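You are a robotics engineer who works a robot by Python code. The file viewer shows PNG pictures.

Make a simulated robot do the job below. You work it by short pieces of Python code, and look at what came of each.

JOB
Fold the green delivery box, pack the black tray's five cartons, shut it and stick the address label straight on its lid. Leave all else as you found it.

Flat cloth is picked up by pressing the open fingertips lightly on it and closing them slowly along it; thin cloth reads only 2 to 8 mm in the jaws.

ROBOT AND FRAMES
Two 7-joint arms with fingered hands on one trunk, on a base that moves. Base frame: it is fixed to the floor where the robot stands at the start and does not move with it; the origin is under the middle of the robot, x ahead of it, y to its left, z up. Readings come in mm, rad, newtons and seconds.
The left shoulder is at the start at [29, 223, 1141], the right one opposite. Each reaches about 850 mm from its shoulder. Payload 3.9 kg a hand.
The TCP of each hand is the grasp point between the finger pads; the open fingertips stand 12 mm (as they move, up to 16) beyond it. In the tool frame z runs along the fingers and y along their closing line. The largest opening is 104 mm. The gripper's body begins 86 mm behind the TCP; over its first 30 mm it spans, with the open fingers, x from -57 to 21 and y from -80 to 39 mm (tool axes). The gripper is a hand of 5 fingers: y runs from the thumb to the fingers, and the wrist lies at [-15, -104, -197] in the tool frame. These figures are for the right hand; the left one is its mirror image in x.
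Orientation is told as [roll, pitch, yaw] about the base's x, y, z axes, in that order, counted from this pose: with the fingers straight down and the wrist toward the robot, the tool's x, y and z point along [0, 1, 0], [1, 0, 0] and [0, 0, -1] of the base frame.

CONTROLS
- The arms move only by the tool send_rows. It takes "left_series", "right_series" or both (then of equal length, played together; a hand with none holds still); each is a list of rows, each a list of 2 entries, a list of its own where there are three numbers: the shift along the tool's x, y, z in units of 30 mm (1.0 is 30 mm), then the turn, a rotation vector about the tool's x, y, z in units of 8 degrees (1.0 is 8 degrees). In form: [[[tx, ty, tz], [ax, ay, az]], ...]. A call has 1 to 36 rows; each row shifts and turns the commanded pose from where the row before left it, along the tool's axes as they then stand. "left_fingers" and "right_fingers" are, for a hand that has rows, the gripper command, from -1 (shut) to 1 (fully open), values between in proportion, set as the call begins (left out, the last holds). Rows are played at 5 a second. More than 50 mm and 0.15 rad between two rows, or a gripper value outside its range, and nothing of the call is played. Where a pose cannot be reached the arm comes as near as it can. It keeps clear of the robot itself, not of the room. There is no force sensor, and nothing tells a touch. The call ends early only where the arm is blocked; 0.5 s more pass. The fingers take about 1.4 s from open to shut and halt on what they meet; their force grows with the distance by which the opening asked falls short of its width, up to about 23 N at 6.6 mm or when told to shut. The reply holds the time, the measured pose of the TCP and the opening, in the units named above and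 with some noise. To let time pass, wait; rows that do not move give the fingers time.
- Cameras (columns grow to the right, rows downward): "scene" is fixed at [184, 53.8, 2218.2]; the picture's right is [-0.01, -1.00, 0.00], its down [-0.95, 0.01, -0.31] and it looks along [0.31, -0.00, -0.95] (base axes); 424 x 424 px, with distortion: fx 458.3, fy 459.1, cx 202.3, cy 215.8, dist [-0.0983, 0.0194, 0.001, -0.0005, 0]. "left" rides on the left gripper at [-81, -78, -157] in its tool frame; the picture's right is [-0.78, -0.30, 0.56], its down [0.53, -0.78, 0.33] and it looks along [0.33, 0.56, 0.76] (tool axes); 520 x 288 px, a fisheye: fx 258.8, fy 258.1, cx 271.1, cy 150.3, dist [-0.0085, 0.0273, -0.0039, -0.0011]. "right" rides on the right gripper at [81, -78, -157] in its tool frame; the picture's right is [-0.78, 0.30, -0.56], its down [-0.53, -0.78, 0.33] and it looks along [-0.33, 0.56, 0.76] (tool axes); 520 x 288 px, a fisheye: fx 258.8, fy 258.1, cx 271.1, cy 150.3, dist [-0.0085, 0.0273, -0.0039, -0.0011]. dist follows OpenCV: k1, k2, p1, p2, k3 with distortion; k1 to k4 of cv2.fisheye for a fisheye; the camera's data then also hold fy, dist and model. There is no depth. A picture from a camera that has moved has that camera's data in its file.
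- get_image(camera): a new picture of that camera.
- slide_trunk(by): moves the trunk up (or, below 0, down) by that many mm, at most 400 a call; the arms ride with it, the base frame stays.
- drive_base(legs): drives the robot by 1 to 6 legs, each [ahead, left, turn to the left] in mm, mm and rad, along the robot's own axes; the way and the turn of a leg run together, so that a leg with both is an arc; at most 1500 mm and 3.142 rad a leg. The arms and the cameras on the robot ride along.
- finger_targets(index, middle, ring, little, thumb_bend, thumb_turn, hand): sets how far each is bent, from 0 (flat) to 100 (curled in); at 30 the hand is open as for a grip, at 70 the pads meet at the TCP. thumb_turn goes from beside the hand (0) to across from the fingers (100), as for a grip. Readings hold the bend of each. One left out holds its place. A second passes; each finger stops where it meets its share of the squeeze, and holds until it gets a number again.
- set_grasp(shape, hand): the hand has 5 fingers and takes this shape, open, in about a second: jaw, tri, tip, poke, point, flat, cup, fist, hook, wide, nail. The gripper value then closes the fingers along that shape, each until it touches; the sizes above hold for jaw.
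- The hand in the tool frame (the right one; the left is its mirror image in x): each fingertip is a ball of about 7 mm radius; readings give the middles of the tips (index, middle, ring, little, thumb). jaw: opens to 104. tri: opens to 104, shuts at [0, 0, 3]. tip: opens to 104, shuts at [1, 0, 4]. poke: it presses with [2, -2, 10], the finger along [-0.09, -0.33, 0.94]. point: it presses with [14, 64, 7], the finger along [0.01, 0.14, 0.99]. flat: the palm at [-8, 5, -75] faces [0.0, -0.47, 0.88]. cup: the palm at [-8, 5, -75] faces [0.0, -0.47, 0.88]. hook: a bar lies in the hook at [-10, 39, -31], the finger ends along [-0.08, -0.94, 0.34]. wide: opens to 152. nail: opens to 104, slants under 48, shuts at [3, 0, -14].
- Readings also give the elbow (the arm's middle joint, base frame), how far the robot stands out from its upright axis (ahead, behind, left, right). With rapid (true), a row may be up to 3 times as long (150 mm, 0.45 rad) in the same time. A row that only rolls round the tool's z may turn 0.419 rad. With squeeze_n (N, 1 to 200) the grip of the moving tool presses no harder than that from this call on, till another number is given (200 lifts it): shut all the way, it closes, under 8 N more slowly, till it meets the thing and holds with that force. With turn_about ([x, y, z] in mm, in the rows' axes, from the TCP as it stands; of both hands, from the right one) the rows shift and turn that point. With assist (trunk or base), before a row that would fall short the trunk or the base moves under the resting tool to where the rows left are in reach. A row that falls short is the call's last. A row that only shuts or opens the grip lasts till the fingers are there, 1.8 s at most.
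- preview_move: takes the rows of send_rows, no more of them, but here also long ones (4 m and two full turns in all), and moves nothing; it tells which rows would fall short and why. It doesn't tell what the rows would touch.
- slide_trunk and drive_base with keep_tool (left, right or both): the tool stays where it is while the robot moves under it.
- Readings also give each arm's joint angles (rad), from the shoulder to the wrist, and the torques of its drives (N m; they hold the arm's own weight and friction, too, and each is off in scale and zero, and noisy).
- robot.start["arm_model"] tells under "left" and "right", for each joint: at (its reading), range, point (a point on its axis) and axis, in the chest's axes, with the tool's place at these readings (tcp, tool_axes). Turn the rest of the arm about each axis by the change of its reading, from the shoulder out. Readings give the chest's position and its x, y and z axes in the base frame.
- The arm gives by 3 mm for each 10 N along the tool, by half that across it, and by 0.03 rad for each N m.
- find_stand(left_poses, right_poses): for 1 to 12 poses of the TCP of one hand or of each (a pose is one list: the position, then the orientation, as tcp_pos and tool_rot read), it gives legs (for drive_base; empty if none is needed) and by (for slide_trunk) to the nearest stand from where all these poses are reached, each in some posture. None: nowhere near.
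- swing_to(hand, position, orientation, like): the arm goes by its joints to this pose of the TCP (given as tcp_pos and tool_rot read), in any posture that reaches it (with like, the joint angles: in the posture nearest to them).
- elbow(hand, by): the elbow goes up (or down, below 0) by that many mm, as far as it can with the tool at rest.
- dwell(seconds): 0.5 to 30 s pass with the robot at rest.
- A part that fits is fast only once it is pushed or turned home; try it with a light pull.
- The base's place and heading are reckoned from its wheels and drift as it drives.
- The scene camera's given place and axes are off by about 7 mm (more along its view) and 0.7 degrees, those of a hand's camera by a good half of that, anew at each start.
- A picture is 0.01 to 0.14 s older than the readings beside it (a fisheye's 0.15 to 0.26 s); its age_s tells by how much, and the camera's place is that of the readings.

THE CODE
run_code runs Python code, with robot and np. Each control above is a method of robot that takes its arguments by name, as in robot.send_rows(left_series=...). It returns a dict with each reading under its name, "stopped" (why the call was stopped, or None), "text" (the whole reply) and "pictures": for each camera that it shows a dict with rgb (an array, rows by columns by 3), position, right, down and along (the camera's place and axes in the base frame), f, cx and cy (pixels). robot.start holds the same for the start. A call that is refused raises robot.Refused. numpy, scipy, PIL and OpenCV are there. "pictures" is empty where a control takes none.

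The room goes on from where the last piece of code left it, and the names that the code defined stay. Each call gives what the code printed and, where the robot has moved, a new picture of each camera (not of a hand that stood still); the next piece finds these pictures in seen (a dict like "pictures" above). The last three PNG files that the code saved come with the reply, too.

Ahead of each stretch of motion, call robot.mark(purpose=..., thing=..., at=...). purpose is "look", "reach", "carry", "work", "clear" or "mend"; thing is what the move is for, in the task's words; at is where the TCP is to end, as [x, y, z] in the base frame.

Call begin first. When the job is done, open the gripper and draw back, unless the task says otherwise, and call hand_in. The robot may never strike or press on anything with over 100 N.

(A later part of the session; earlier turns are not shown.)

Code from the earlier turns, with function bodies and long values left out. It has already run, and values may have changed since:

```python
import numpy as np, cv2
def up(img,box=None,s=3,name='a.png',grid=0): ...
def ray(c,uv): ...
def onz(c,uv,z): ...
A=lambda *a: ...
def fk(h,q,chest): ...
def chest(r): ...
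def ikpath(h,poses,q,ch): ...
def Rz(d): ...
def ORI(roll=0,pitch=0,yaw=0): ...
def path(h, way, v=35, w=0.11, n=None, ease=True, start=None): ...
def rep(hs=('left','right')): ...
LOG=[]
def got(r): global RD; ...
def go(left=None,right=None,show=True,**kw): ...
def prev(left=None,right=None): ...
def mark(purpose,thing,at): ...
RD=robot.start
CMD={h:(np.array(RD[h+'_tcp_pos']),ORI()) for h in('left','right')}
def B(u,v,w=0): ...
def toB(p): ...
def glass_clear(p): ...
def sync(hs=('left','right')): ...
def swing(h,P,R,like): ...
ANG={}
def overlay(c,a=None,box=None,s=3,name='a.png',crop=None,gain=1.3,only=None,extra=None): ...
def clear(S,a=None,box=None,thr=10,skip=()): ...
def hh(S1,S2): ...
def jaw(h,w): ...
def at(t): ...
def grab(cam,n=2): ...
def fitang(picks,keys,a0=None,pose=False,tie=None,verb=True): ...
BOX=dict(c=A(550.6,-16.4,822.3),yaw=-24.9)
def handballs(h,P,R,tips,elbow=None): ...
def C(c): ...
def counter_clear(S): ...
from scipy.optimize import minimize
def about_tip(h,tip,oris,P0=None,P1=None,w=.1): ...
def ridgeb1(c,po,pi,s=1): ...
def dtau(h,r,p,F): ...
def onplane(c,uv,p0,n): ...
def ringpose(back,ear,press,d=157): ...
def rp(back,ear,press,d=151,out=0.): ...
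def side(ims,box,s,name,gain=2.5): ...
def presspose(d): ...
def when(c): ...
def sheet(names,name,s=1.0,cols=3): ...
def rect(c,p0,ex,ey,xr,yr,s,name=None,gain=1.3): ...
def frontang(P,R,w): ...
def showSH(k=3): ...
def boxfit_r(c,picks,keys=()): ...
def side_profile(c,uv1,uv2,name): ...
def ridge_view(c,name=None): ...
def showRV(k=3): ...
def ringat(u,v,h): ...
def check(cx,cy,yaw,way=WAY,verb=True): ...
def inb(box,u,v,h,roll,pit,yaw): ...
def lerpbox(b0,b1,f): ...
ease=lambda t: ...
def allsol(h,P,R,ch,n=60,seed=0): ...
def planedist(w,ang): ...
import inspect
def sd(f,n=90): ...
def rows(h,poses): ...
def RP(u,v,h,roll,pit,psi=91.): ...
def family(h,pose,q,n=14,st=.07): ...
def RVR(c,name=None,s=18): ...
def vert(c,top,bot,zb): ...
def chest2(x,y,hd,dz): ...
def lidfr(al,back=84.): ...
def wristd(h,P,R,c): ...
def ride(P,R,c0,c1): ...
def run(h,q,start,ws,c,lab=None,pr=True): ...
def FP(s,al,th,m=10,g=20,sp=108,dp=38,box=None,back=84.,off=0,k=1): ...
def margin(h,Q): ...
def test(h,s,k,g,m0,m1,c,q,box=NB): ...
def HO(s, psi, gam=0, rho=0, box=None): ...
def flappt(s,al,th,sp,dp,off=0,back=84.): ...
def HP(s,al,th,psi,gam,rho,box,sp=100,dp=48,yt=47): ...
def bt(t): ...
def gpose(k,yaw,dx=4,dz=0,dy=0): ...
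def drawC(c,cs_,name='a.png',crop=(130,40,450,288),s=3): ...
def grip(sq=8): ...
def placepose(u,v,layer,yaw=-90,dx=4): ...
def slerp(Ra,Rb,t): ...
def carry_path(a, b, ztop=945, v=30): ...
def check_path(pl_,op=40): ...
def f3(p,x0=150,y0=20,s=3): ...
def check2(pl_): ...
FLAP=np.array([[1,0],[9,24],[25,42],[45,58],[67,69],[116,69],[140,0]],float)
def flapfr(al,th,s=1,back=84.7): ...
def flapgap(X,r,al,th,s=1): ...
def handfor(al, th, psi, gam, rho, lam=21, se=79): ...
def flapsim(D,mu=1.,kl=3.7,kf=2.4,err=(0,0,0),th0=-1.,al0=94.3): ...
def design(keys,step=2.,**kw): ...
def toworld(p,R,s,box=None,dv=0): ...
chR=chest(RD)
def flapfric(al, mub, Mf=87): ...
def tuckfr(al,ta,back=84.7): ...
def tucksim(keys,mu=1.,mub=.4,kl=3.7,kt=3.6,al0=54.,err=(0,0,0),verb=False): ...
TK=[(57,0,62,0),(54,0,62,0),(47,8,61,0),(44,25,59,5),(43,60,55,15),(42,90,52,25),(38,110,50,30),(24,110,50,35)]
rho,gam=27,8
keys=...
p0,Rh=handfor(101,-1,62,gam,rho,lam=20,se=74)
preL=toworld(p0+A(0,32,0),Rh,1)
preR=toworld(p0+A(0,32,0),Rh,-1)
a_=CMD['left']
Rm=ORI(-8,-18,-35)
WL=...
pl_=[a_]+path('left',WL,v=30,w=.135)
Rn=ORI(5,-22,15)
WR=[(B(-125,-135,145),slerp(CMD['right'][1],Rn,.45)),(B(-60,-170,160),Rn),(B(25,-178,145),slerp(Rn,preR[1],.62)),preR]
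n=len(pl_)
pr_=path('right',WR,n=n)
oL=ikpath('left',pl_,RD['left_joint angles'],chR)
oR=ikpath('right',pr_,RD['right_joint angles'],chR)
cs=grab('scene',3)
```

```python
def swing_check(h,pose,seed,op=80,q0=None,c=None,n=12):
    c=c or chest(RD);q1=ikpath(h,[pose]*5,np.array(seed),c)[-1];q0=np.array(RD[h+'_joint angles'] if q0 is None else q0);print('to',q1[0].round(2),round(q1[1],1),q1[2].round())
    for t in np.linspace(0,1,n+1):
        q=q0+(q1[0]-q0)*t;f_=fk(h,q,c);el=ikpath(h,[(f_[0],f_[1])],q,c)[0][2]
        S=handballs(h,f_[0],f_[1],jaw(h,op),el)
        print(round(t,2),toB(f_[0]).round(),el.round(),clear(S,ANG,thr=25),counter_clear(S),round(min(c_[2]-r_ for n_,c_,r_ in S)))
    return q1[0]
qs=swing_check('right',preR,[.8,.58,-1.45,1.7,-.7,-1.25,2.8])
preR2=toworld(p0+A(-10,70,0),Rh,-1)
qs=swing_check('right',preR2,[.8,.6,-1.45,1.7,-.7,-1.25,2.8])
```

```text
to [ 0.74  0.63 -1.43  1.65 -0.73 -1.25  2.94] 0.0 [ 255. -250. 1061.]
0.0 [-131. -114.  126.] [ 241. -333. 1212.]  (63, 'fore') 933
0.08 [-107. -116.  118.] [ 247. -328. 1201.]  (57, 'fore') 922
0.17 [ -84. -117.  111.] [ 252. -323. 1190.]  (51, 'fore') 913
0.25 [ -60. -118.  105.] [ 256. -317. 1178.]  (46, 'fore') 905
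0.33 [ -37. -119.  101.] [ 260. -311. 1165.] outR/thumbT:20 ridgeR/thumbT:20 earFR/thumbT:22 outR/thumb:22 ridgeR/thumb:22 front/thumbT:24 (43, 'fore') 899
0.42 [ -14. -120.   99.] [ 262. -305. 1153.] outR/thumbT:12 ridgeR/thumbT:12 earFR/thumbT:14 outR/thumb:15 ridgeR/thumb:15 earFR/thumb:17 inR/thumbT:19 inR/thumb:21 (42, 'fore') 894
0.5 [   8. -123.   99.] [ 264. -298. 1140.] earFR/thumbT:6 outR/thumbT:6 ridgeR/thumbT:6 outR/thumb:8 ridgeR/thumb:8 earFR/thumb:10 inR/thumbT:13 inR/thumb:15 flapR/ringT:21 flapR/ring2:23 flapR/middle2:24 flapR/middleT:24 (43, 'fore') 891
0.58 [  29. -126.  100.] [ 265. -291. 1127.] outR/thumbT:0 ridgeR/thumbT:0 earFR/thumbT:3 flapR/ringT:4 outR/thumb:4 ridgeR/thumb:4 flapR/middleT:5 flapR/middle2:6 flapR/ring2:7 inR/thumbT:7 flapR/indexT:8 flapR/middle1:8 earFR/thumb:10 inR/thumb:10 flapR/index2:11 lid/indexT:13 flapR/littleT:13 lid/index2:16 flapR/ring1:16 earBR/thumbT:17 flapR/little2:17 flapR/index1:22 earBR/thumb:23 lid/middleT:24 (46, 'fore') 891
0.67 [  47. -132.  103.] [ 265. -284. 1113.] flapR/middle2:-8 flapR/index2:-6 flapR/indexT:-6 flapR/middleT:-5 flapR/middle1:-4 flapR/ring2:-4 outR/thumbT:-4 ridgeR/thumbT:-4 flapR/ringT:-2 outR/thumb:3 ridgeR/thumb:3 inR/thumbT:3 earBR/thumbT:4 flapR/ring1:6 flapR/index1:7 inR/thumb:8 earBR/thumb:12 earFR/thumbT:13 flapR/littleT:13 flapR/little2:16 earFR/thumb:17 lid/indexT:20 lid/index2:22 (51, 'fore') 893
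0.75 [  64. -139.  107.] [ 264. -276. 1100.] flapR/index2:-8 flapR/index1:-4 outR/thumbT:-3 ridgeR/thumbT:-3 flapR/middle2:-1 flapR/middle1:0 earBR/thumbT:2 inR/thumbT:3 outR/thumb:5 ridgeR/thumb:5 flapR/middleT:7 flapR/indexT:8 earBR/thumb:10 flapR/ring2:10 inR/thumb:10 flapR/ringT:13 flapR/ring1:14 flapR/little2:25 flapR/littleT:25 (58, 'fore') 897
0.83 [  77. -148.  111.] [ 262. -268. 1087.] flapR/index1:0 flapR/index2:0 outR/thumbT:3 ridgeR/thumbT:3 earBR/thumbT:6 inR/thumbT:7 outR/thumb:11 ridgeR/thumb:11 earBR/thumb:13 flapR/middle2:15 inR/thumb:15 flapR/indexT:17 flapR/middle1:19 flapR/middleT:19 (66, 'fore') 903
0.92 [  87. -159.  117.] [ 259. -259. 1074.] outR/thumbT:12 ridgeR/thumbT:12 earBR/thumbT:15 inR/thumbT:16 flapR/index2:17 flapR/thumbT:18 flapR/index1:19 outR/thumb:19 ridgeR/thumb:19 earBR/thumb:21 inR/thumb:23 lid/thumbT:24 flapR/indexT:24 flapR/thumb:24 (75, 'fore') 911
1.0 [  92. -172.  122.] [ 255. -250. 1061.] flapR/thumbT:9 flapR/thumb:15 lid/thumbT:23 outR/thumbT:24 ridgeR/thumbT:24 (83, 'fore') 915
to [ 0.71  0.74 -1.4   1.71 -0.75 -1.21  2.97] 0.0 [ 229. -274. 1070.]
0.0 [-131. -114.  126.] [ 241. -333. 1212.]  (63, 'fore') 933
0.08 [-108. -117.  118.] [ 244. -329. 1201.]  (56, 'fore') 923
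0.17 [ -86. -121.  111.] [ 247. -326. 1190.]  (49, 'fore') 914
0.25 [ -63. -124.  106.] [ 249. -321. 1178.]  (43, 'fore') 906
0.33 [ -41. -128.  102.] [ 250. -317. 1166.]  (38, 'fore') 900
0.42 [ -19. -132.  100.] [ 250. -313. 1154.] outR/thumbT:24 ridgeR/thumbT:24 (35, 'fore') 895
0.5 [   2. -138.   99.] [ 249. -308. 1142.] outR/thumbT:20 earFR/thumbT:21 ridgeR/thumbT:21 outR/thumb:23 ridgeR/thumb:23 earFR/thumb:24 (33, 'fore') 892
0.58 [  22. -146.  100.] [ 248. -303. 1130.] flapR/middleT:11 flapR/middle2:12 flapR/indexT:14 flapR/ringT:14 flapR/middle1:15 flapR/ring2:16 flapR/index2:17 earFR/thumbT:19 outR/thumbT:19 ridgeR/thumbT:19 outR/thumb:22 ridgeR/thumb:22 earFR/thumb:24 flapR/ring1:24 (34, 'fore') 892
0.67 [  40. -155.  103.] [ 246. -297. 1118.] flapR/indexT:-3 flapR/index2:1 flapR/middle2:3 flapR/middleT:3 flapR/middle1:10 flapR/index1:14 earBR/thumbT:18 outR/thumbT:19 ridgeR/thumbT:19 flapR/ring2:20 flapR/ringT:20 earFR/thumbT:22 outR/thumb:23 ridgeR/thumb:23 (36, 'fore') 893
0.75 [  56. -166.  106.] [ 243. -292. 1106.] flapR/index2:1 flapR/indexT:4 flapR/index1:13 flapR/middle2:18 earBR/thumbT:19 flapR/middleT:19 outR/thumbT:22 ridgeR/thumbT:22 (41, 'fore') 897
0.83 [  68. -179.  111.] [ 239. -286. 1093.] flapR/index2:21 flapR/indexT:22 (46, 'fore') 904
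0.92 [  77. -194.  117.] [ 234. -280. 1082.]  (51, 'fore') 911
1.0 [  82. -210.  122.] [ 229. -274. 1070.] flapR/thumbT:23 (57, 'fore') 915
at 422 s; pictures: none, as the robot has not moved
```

```python
pm=p0+A(-85,55,58)
midL=toworld(pm,Rh,1);midR=toworld(pm,Rh,-1)
qs=swing_check('right',midR,[.75,.55,-1.3,2.1,-.6,-1.4,2.7],n=8)
WL=[(a_[0]+A(0,0,30),a_[1]),(B(0,25,130),a_[1]),(B(-20,105,175),ORI(0,-5,-72)),(B(-22,160,190),Rm),midL]
pl_=[a_]+path('left',WL,v=30,w=.14);prev(left=pl_)
oL=ikpath('left',pl_,RD['left_joint angles'],chR);print([clear(handballs('left',*p,jaw('left',104),x[2]),ANG,thr=15) for p,x in zip(pl_,oL)],oL[-1])
```

```text
to [ 0.63  0.83 -1.36  2.09 -0.74 -1.42  2.78] 0.0 [ 198. -291. 1075.]
0.0 [-131. -114.  126.] [ 241. -333. 1212.]  (63, 'fore') 933
0.12 [-112. -117.  118.] [ 242. -329. 1195.]  (51, 'fore') 922
0.25 [ -92. -119.  114.] [ 241. -325. 1177.]  (39, 'fore') 915
0.38 [ -70. -122.  115.] [ 238. -320. 1159.]  (31, 'fore') 911
0.5 [ -48. -128.  120.] [ 233. -315. 1141.] outR/thumbT:23 front/thumbT:25 ridgeR/thumbT:25 (25, 'fore') 913
0.62 [ -28. -137.  129.] [ 227. -310. 1124.] outR/thumbT:23 ridgeR/thumbT:23 (24, 'fore') 920
0.75 [ -10. -150.  143.] [ 219. -304. 1107.]  (26, 'fore') 934
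0.88 [   2. -170.  161.] [ 209. -297. 1090.]  (31, 'fore') 954
1.0 [   7. -195.  180.] [ 198. -291. 1075.]  (37, 'fore') 973
30 rows: every row is in reach
left fingertips at the last pose, as now bent (base frame): [[721.0, 308.0, 1023.0], [722.0, 316.0, 1008.0], [715.0, 324.0, 993.0], [708.0, 349.0, 989.0], [646.0, 245.0, 984.0]]
['', '', '', '', '', '', '', '', '', '', '', '', '', '', '', '', '', '', '', '', '', '', '', '', '', '', '', '', '', ''] (array([ 0.59735935,  0.95935308, -1.27304774,  2.04919334, -0.73543845,
       -1.17645993,  2.85709827]), np.float64(0.0042544094835456625), array([ 374.88949201,  624.54915868, 1096.95916924]))
at 422 s; pictures: scene
```

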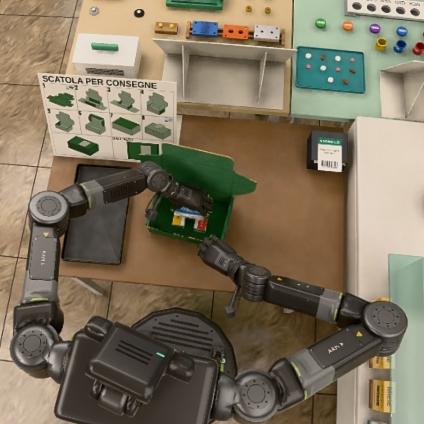

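```python
q0_=np.array(RD['right_joint angles'])
for off in [(-85,55,58),(-85,20,65),(-75,0,70),(-70,-25,75)]:
    pose=toworld(p0+A(*off),Rh,-1)
    q=ikpath('right',[pose]*5,np.array([.75,.55,-1.3,2.1,-.6,-1.4,2.7]),chR)[-1][0]
    for x in family('right',pose,q,n=6)[::2]:
        if x[1]>.5: continue
        cc=[];cb=[]
        for t in np.linspace(0,1,11):
            qq=q0_+(x[0]-q0_)*t;f_=fk('right',qq,chR);el=ikpath('right',[(f_[0],f_[1])],qq,chR)[0][2]
            S=handballs('right',f_[0],f_[1],jaw('right',60),el);cc.append(counter_clear(S)[0]);c_=clear(S,ANG,thr=30)
            if c_: cb.append((int(c_.split()[0].split(':')[1]),c_.split()[0]))
        print(off,x[0].round(2),x[2].round(),round(margin('right',x[0][None]),2),min(cc),min(cb) if cb else '')
```

```text
(-85, 55, 58) [ 0.97  0.83 -1.77  2.09 -0.63 -1.57  2.97] [ 247. -302. 1127.] 0.03 33 (21, 'outR/indexT:21')
(-85, 55, 58) [ 0.97  0.83 -1.77  2.09 -0.63 -1.57  2.97] [ 247. -302. 1127.] 0.03 33 (21, 'outR/indexT:21')
(-85, 55, 58) [ 0.87  0.84 -1.64  2.09 -0.67 -1.53  2.91] [ 232. -300. 1111.] 0.09 28 (25, 'ridgeR/indexT:25')
(-85, 55, 58) [ 0.51  0.81 -1.22  2.09 -0.77 -1.35  2.71] [ 181. -282. 1057.] 0.29 24 (22, 'outR/thumbT:22')
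(-85, 55, 58) [ 0.29  0.72 -0.94  2.09 -0.83 -1.21  2.57] [ 147. -254. 1020.] 0.43 26 
(-85, 55, 58) [ 0.1   0.58 -0.69  2.09 -0.87 -1.05  2.41] [ 115. -211.  985.] 0.43 31 
(-85, 20, 65) [ 1.06  0.71 -1.85  2.07 -0.56 -1.68  2.97] [ 284. -280. 1130.] 0.03 50 (19, 'ridgeR/indexT:19')
(-85, 20, 65) [ 1.06  0.71 -1.85  2.07 -0.56 -1.68  2.97] [ 284. -280. 1130.] 0.03 50 (19, 'ridgeR/indexT:19')
(-85, 20, 65) [ 0.88  0.74 -1.64  2.07 -0.64 -1.6   2.85] [ 256. -280. 1099.] 0.15 39 (20, 'outR/thumbT:20')
(-85, 20, 65) [ 0.53  0.7  -1.23  2.07 -0.77 -1.41  2.64] [ 202. -259. 1040.] 0.37 32 (25, 'front/thumbT:25')
(-85, 20, 65) [ 0.32  0.61 -0.96  2.07 -0.85 -1.26  2.49] [ 165. -228. 1002.] 0.44 33 
(-85, 20, 65) [ 0.13  0.47 -0.72  2.07 -0.9  -1.08  2.33] [ 131. -181.  969.] 0.44 37 
(-75, 0, 70) [ 1.1   0.65 -1.86  2.04 -0.51 -1.7   2.97] [ 305. -266. 1134.] 0.03 56 (16, 'outR/thumbT:16')
(-75, 0, 70) [ 1.1   0.65 -1.86  2.04 -0.51 -1.7   2.97] [ 305. -266. 1134.] 0.03 56 (16, 'outR/thumbT:16')
(-75, 0, 70) [ 0.91  0.67 -1.63  2.04 -0.61 -1.61  2.83] [ 274. -266. 1096.] 0.17 45 (15, 'outR/thumbT:15')
(-75, 0, 70) [ 0.56  0.63 -1.22  2.04 -0.76 -1.42  2.6 ] [ 219. -244. 1033.] 0.4 36 (26, 'front/thumbT:26')
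(-75, 0, 70) [ 0.35  0.54 -0.97  2.04 -0.84 -1.27  2.45] [ 182. -211.  995.] 0.48 37 
(-75, 0, 70) [ 0.16  0.39 -0.73  2.04 -0.91 -1.09  2.28] [ 147. -162.  962.] 0.48 40 
(-70, -25, 75) [ 1.14  0.56 -1.88  2.   -0.46 -1.74  2.97] [ 327. -247. 1137.] 0.03 61 (11, 'outR/thumbT:11')
(-70, -25, 75) [ 1.14  0.56 -1.88  2.   -0.46 -1.74  2.97] [ 327. -247. 1137.] 0.03 61 (11, 'outR/thumbT:11')
(-70, -25, 75) [ 0.92  0.59 -1.62  2.   -0.59 -1.64  2.8 ] [ 292. -248. 1091.] 0.2 50 (14, 'outR/thumbT:14')
(-70, -25, 75) [ 0.59  0.55 -1.23  2.   -0.76 -1.45  2.56] [ 236. -225. 1026.] 0.44 42 (27, 'front/thumbT:27')
(-70, -25, 75) [ 0.38  0.46 -0.98  2.   -0.85 -1.29  2.4 ] [ 198. -191.  987.] 0.51 41 
(-70, -25, 75) [ 0.19  0.31 -0.75  2.   -0.93 -1.1   2.24] [ 162. -140.  956.] 0.51 43
at 422 s; pictures: none, as the robot has not moved
```

```python
midL=toworld(p0+A(-70,45,52),Rh,1);midR=toworld(p0+A(-72,-20,72),Rh,-1)
WL=[(a_[0]+A(0,0,30),a_[1]),(B(0,25,130),a_[1]),(B(-20,105,175),ORI(0,-5,-72)),(B(-20,155,188),Rm),midL]
pl_=[a_]+path('left',WL,v=32,w=.14)
mark('reach','left flap of the lid',midL[0])
r=go(left=pl_,left_fingers=1)
qs=ikpath('right',[midR]*5,np.array([.55,.55,-1.2,2.,-.76,-1.43,2.55]),chest(RD))[-1];print(qs)
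mark('reach','right flap of the lid',midR[0])
r=swing('right',midR[0],midR[1],qs[0]);rep()
print(counter_clear(handballs('right',*CMD['right'],RD['right_fingertips'],np.array(RD['right_elbow']))))
cs=grab('scene',3);overlay(cs,ANG,None,5,'a.png',crop=(110,120,290,300))
```

```text
t 434.5 stopped None
left tcp [695.  268.3 996. ] rpy [-69.  -19.3  41.5] err [ 1.8 -0.8 -0.6] [ 0.2  0.2 -0.1] w 97.8 elbow [389.3, 611.1, 1093.6]
   q [0.651, 0.908, -1.321, 1.991, -0.719, -1.183, 2.859] tau [11.03, 4.18, 4.9, 3.78, -1.14, -0.31, -0.12] bend [30.0, 30.0, 30.0, 31.0, 11.0, 98.0]
   tips [[-5.8, 58.7, 3.0], [10.1, 58.6, 5.4], [27.9, 60.3, -0.2], [42.9, 55.3, -18.6], [0.2, -60.3, 0.8]]
(array([ 0.54792284,  0.56573335, -1.20252998,  2.00553623, -0.77861456,
       -1.42302341,  2.55991472]), np.float64(2.631698621775964e-13), array([ 226.34952751, -224.98936035, 1024.16426335]))
t 438.2 stopped None
right tcp [ 613.9  -24.5 1017.8] rpy [ 69.  -19.5 -71.2] err [ 0.2 -0.1  1.2] [-0.2  0.2 -0. ] w 54.4 elbow [218.3, -218.1, 1012.4]
   q [0.497, 0.541, -1.138, 2.007, -0.801, -1.391, 2.508] tau [10.88, 2.76, 5.03, 4.98, -1.05, 0.05, 0.0] bend [49.0, 48.0, 48.0, 49.0, 50.0, 100.0]
   tips [[7.1, 35.0, 3.6], [-11.4, 34.8, 4.2], [-26.8, 35.4, -0.1], [-41.4, 38.1, -12.2], [0.0, -35.8, 3.5]]
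t 438.2 stopped None
left tcp [694.  268.3 995.5] rpy [-68.9 -19.3  41.7] err [ 0.8 -0.8 -1.1] [0.2 0.3 0.1] w 97.8 elbow [385.8, 609.8, 1093.5]
   q [0.627, 0.901, -1.29, 1.988, -0.723, -1.171, 2.845] tau [11.52, 4.47, 5.53, 4.09, -1.2, -0.09, -0.07] bend [30.0, 30.0, 30.0, 31.0, 11.0, 98.0]
   tips [[-5.8, 58.7, 3.0], [10.1, 58.6, 5.4], [27.9, 60.3, -0.2], [42.6, 56.4, -17.9], [0.2, -60.3, 0.8]]
right tcp [ 613.9  -24.5 1017.8] rpy [ 69.  -19.5 -71.2] err [ 0.2 -0.1  1.2] [-0.2  0.2 -0. ] w 54.4 elbow [218.3, -218.1, 1012.4]
   q [0.497, 0.541, -1.138, 2.007, -0.801, -1.391, 2.508] tau [10.88, 2.76, 5.03, 4.98, -1.05, 0.05, 0.0] bend [49.0, 48.0, 48.0, 49.0, 50.0, 100.0]
   tips [[7.1, 35.0, 3.6], [-11.4, 34.8, 4.2], [-26.8, 35.4, -0.1], [-41.4, 38.1, -12.2], [0.0, -35.8, 3.5]]
(109, 'fore')
at 439 s; pictures: scene, right, left, a.png
```

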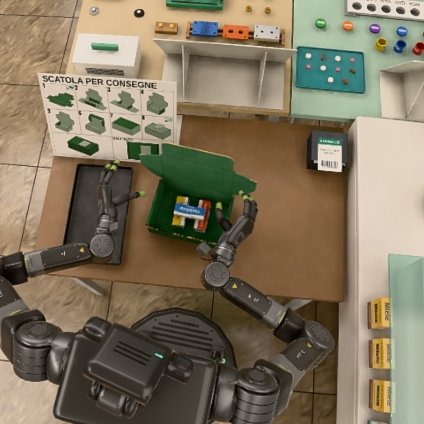

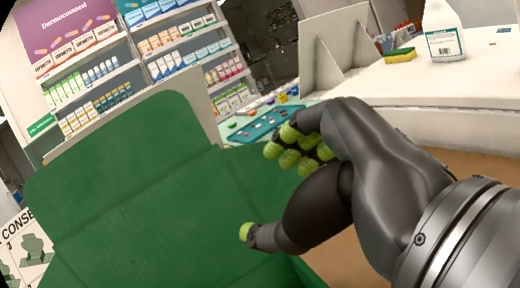

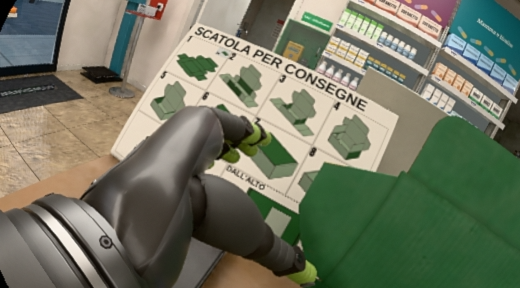

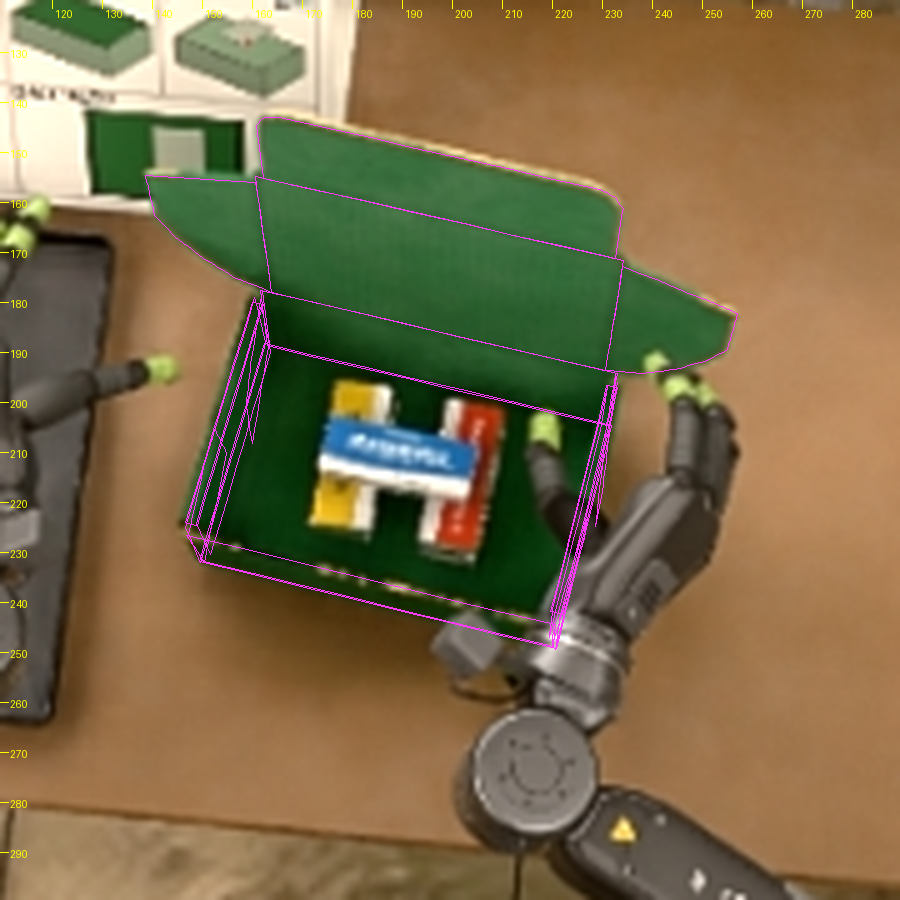

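```python
mark('reach','flaps of the lid',preR[0])
got(robot.slide_trunk(by=-45));sync();rep()
chR=chest(RD)
pre_=p0+A(0,22,0)
preL=toworld(pre_,Rh,1);preR=toworld(pre_,Rh,-1)
WL=[toworld(p0+A(-30,38,3),Rh,1),preL]
WR=[toworld(p0+A(-62,22,14),Rh,-1),toworld(p0+A(-30,36,4),Rh,-1),preR]
pr_=path('right',WR,v=20);pl_=path('left',WL,n=len(pr_));print(len(pr_))
for h,pp in(('left',pl_),('right',pr_)):
    print([clear(handballs(h,*p,jaw(h,80)),ANG,thr=10) for p in pp])
prev(left=pl_,right=pr_)
```

```text
t 440.0 stopped None
left tcp [693.6 269.2 952.7] rpy [-68.9 -19.6  41.7] err [0. 0. 0.] [0. 0. 0.] w 97.8 elbow [240.7, 508.0, 912.7]
   q [-0.021, 0.375, -0.309, 2.005, -0.691, -0.627, 2.073] tau [7.16, 1.93, 2.48, 7.12, -0.77, 0.85, -0.1] bend [30.0, 30.0, 30.0, 31.0, 11.0, 98.0]
   tips [[-5.8, 58.7, 3.0], [10.1, 58.6, 5.4], [27.9, 60.3, -0.2], [42.9, 55.7, -18.3], [0.2, -60.3, 0.8]]
right tcp [613.8 -24.  972.6] rpy [ 69.  -19.3 -71.2] err [0. 0. 0.] [0. 0. 0.] w 54.4 elbow [117.8, -32.3, 891.6]
   q [-0.037, -0.003, -0.417, 2.021, -0.979, -0.747, 1.934] tau [6.21, -1.89, 0.25, 6.01, -0.68, 0.83, 0.07] bend [49.0, 48.0, 48.0, 49.0, 50.0, 100.0]
   tips [[7.1, 35.0, 3.6], [-11.4, 34.8, 4.2], [-26.8, 35.4, -0.1], [-41.4, 38.1, -12.2], [0.0, -35.8, 3.5]]
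7
['', '', '', '', '', '', 'flapL/thumbT:9']
['', '', '', '', '', '', 'flapR/thumbT:9']
7 rows: every row is in reach
left fingertips at the last pose, as now bent (base frame): [[799.0, 261.0, 967.0], [800.0, 267.0, 952.0], [797.0, 279.0, 938.0], [781.0, 295.0, 930.0], [714.0, 190.0, 923.0]]
right fingertips at the last pose, as now bent (base frame): [[688.0, -112.0, 960.0], [684.0, -119.0, 944.0], [677.0, -127.0, 932.0], [663.0, -137.0, 923.0], [665.0, -51.0, 931.0]]
at 440 s; pictures: scene, right, left
```

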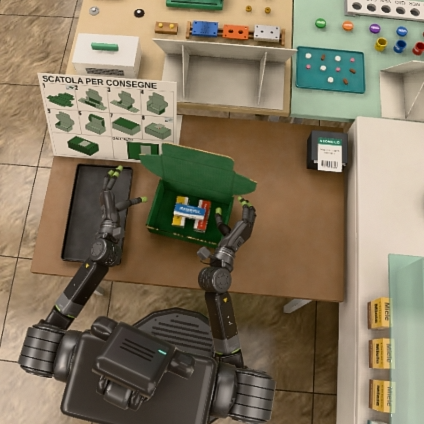

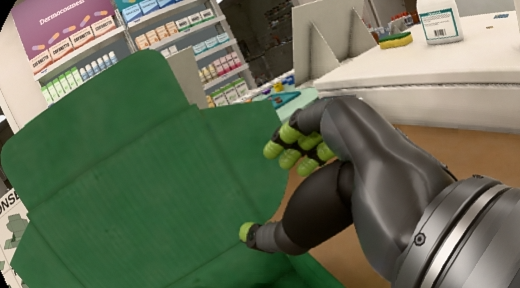

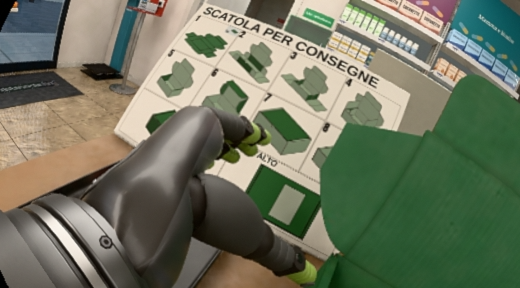

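```python
cs=grab('scene',3);cr=grab('right',3);cl=grab('left',3)
overlay(cl,ANG,None,3,'a.png',crop=(220,40,520,288))
overlay(cr,ANG,None,3,'b.png',crop=(0,30,340,288))
```

```text
at 443 s; pictures: a.png, b.png
```

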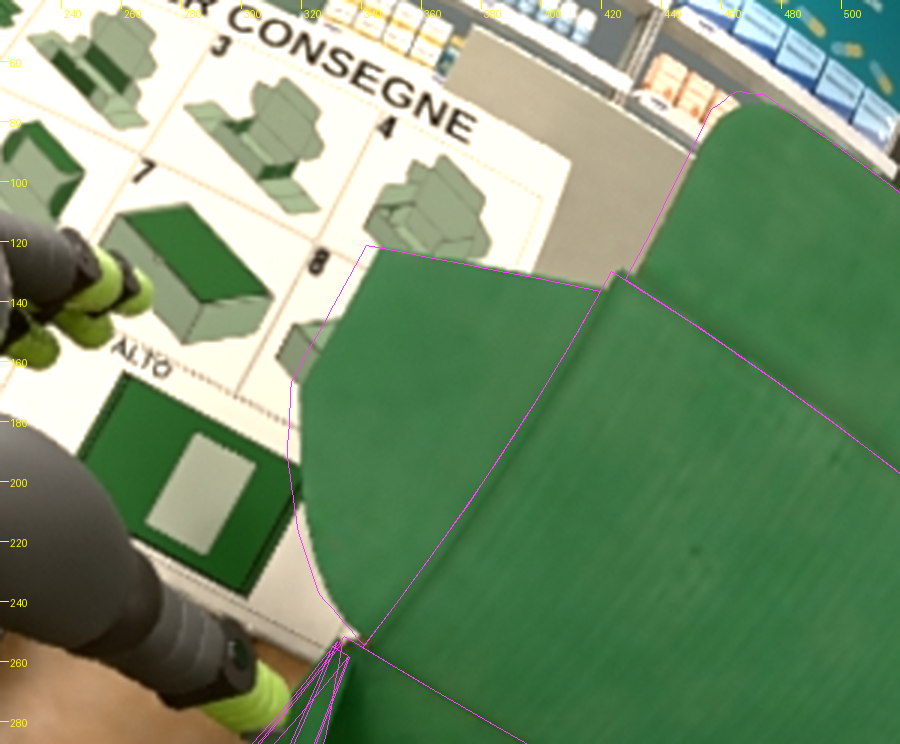

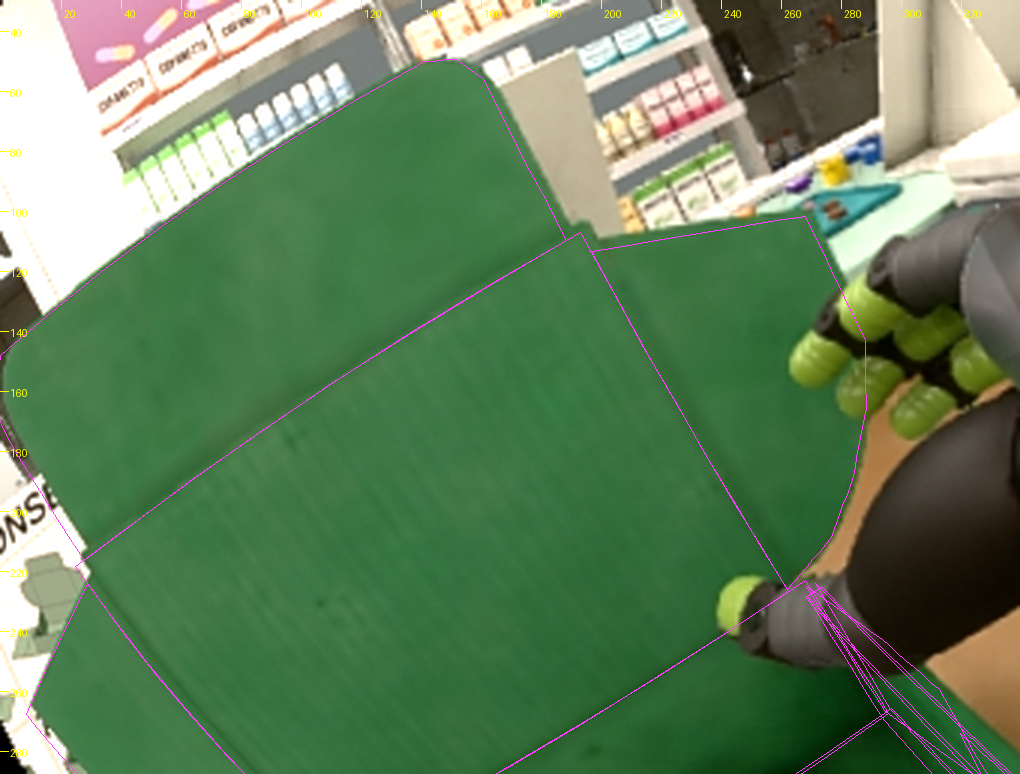

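```python
def g3(p,x0,y0,s=3): return (p[0]/s+x0-.5,p[1]/s+y0-.5)
pk=[(cl,g3((378,248),220,40),'flapL',271,174.5),(cl,g3((621,269),220,40),'lid',302,107),(cl,g3((366,640),220,40),'lid',156,107),
(cr,g3((808,214),0,30),'flapR',271,-174.5),(cr,g3((584,221),0,30),'lid',302,-107),(cr,g3((81,561),0,30),'lid',302,107),(cr,g3((30,712),0,30),'flapL',271,174.5),(cr,g3((792,586),0,30),'lid',156,-107),
(cs,(138.8,153.7),'flapL',271,174.5),(cs,(256.6,182.7),'flapR',271,-174.5),(cs,(146,225.3),'front',-154,114.5)]
a,bx=fitang(pk,['back'],a0=ANG,pose=True);print(bx)
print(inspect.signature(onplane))
O,es,ed,no=flapfr(94.3,0)
def hit(c,uv,p,n):
    c=C(c);d=np.ravel(ray(c,uv));o=np.array(c['position']);return o+d*((p-o)@n)/(d@n)
Q=Rz(BOX['yaw']);pl0=B(*lidfr(94.3,84.7)[0]);n_=Q@lidfr(94.3,84.7)[2]
print([toB(hit(cl,g3(p,220,40),pl0,n_)).round(1) for p in[(378,248),(340,318),(301,385),(300,470),(310,550),(621,269),(490,500)]])
print([toB(hit(cr,g3(p,0,30),pl0,n_)).round(1) for p in[(808,214),(843,275),(866,420),(853,480),(584,221),(690,410),(81,561)]])
```

```text
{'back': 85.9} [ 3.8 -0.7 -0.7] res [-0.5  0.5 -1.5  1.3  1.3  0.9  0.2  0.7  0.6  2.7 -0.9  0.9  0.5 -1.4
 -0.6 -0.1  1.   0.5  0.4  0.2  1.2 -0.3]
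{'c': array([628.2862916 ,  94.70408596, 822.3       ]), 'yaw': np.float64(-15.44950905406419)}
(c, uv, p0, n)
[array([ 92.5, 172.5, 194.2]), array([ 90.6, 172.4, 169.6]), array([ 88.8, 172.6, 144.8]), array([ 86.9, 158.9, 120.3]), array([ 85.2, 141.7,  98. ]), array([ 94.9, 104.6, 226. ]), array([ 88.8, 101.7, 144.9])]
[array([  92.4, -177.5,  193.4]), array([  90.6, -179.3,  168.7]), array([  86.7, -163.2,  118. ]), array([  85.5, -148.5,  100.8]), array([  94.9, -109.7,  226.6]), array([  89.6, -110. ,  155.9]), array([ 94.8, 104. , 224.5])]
at 443 s; pictures: none, as the robot has not moved
```

```python
BOX.update(c=B(.8,-1.8,0),yaw=-15.2)
def both(seq,dv=-1): return [toworld(p,R,1,dv=dv) for p,R in seq],[toworld(p,R,-1,dv=dv) for p,R in seq]
def kp(*x): return handfor(*x,se=74,lam=20)
s1=[kp(100,-1,62,gam,rho)]
preL=toworld(p0+A(0,22,0),Rh,1);preR=toworld(p0+A(0,22,0),Rh,-1)
WL=[toworld(p0+A(-30,38,3),Rh,1),preL,toworld(*s1[0],1,dv=-1)]
WR=[toworld(p0+A(-62,22,14),Rh,-1),toworld(p0+A(-30,36,4),Rh,-1),preR,toworld(*s1[0],-1,dv=-1)]
pr_=path('right',WR,v=16);pl_=path('left',WL,n=len(pr_))
seq=[kp(a,t,62,gam,rho) for a,t in[(97,-.5),(94,0),(91,2),(88,4),(84.5,6),(81,8),(81.3,13),(81.6,18),(82,24)]]
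l2,r2=both(seq);pl_+=l2;pr_+=r2;print(len(pl_))
for h,pp in(('left',pl_),('right',pr_)): print([clear(handballs(h,*p,jaw(h,80)),ANG,thr=6) for p in pp[:-8]])
prev(left=pl_,right=pr_)
mark('work','flaps of the lid',pr_[-1][0])
r=go(left=pl_,right=pr_,left_fingers=2*80/104-1,right_fingers=2*80/152-1,squeeze_n=30)
cs=grab('scene',3);cr=grab('right',3);cl=grab('left',3)
def setang(al,th,ta=0): return dict(ANG,lid=180-ANG['back']-al,flapL=th,flapR=th,tuck=ta)
a=setang(82,24)
overlay(cs,a,None,5,'c.png',crop=(110,120,290,300))
overlay(cl,a,None,3,'a.png',crop=(200,20,520,288))
overlay(cr,a,None,3,'b.png',crop=(0,20,340,288))
```

```text
20
['', '', '', '', '', '', '', '', '', '', 'flapL/index2:3 flapL/index1:5', 'flapL/index2:1']
['', '', '', '', '', '', '', '', '', '', 'flapR/index2:3 flapR/index1:5', 'flapR/index2:1 flapR/index1:6']
20 rows: every row is in reach
left fingertips at the last pose, as now bent (base frame): [[742.0, 244.0, 966.0], [743.0, 250.0, 951.0], [741.0, 262.0, 937.0], [724.0, 278.0, 928.0], [656.0, 173.0, 922.0]]
right fingertips at the last pose, as now bent (base frame): [[644.0, -72.0, 959.0], [639.0, -80.0, 943.0], [632.0, -88.0, 930.0], [618.0, -98.0, 922.0], [620.0, -12.0, 929.0]]
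t 449.8 stopped None
left tcp [697.4 214.3 943.6] rpy [-69.6 -19.1  41.4] err [-0.2  1.9  0.1] [-0.4  0.   0. ] w 80.2 elbow [247.0, 457.8, 895.4]
   q [0.042, 0.223, -0.377, 1.911, -0.81, -0.63, 2.072] tau [7.48, -0.73, -0.87, 6.76, -0.39, 1.5, -0.14] bend [38.0, 39.0, 39.0, 39.0, 39.0, 98.0]
   tips [[-6.2, 50.5, 3.0], [10.7, 46.8, 3.9], [27.8, 48.0, 0.6], [42.1, 48.1, -14.9], [0.0, -46.4, 3.1]]
right tcp [626.6 -45.7 943.8] rpy [ 69.8 -19.2 -72.1] err [-1.3 -1.5  0.3] [ 0.3 -0.5 -0.2] w 80.1 elbow [134.3, -101.4, 894.9]
   q [0.068, 0.206, -0.541, 1.913, -1.019, -0.857, 2.234] tau [6.86, -0.74, 0.0, 6.14, -0.45, 1.33, -0.04] bend [38.0, 39.0, 40.0, 39.0, 39.0, 99.0]
   tips [[6.2, 50.4, 3.3], [-11.1, 46.7, 3.7], [-27.1, 46.8, -0.1], [-42.2, 47.6, -16.0], [0.2, -47.9, 3.6]]
at 450 s; pictures: scene, right, left, c.png, a.png, b.png
```

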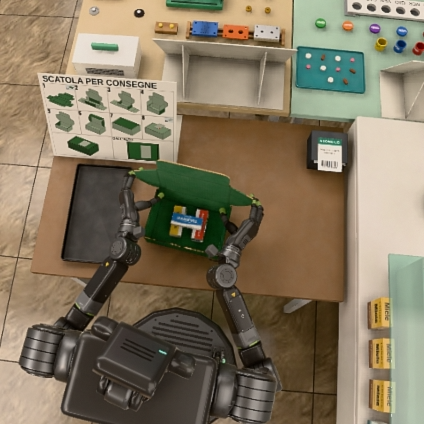

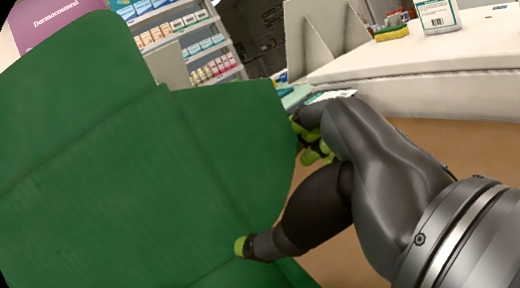

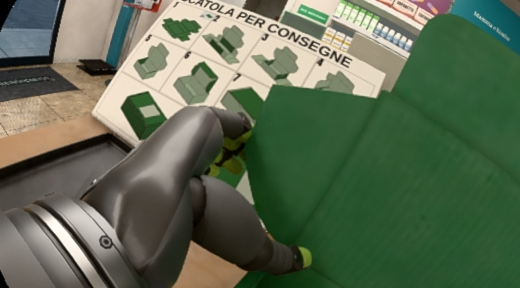

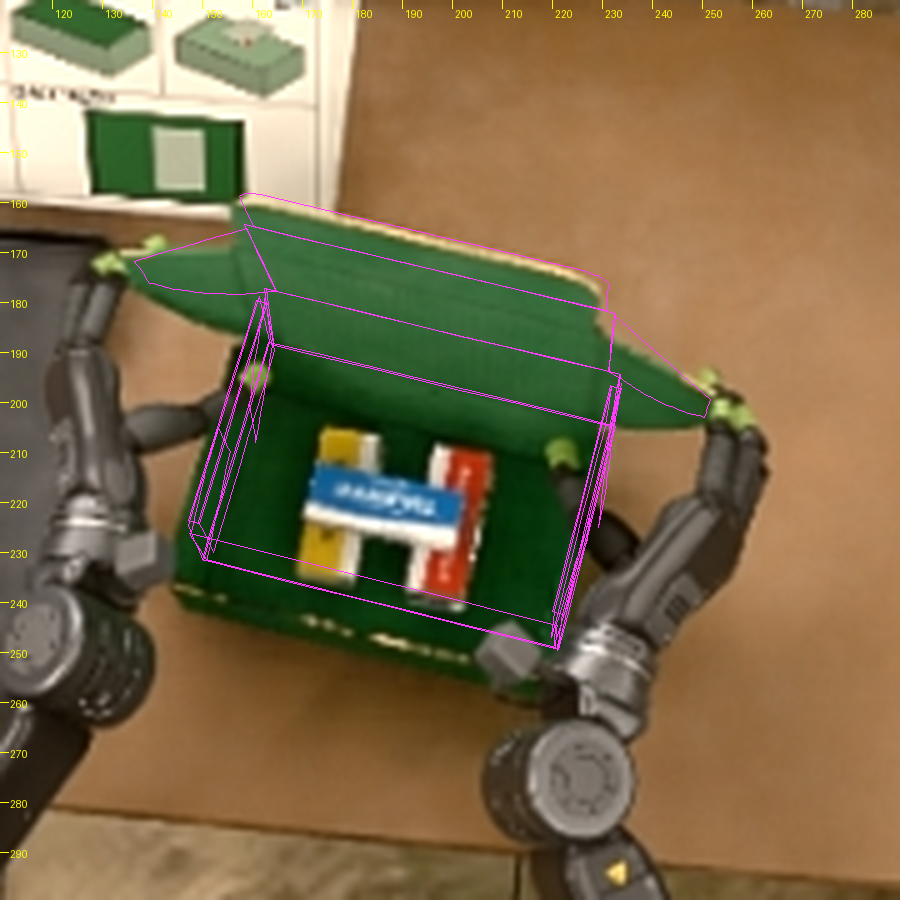

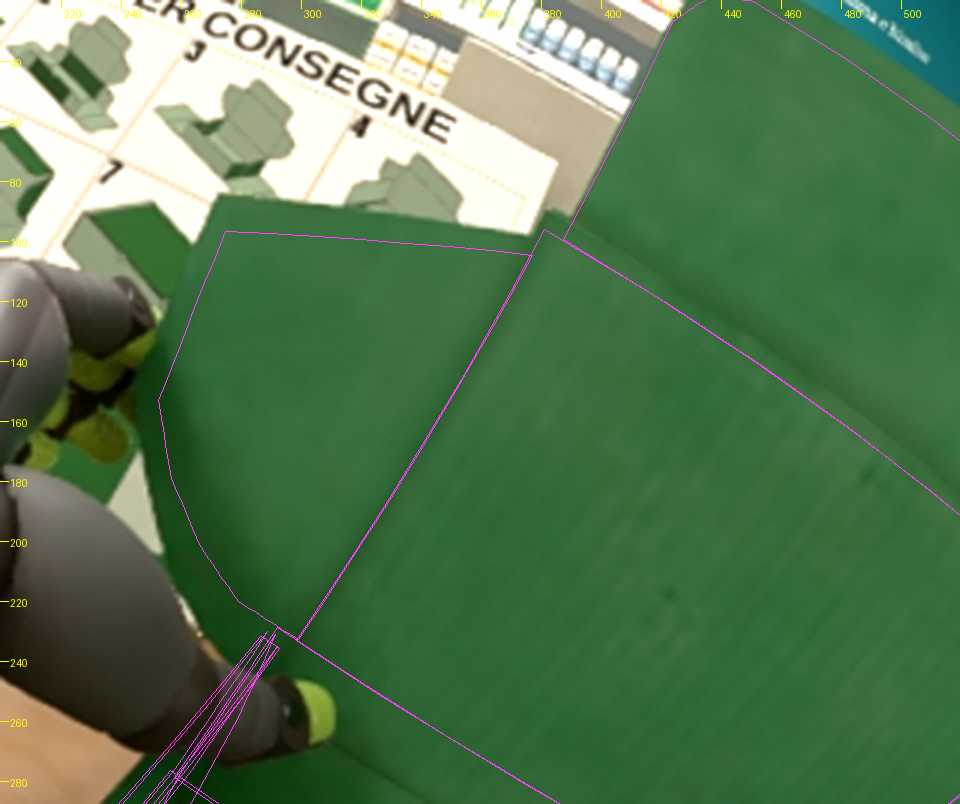

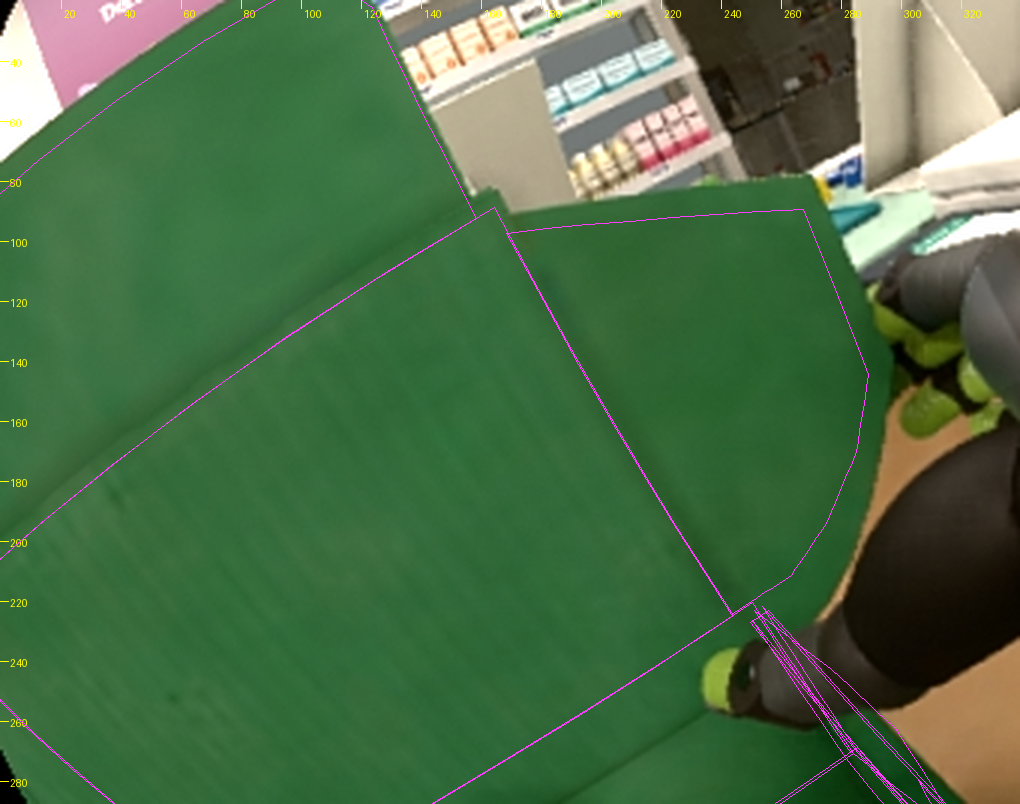

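```python
up(cs['rgb'],(120,150,270,280),7,'c.png',grid=10)
up(cl['rgb'],(200,20,520,288),3,'a.png',grid=20)
up(cr['rgb'],(0,20,340,288),3,'b.png',grid=20)
pk=[(cl,g3((217,194),200,20),'flapL',271,175),(cl,g3((548,208),200,20),'lid',302,107),(cl,g3((533,236),200,20),'lid',295,107),
(cr,g3((814,175),0,20),'flapR',271,-175),(cr,g3((493,186),0,20),'lid',302,-107),(cr,g3((512,213),0,20),'lid',295,-107),
(cs,(143.2,236.8),'front',-154,114.5),(cs,(144.8,241.2),'base',-77,117),(cs,(216,259.3),'base',-77,-105),(cs,(133,173.5),'flapL',271,175),(cs,(252,201),'flapR',271,-175),(cr,g3((560,803),0,20),'lid',155,-58)]
a,bx=fitang(pk[:-1],['back','lid','flapL','flapR'],a0=setang(88,3),pose=True);print(bx)
rr=[x for x in LOG if abs(x['time']-440)<.2][0]
print(RD['left_joint torques'],RD['right_joint torques'])
```

```text
{'back': 91.9, 'lid': 0.1, 'flapL': -3.1, 'flapR': -5.8} [-37.9   0.9  -0.7] res [-1.4  1.9  0.   3.4 -0.4  4.3  0.7  1.3  0.2  2.5 -0.9  3.5  0.1  0.5
  1.2  1.  -2.1  1.   1.2 -2.3  1.2 -0.9]
{'c': array([588.76963343, 105.2075777 , 822.3       ]), 'yaw': np.float64(-15.865891406876909)}
[7.48, -0.73, -0.87, 6.76, -0.39, 1.5, -0.14] [6.86, -0.74, 0.0, 6.14, -0.45, 1.33, -0.04]
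at 450 s; pictures: c.png, a.png, b.png
```

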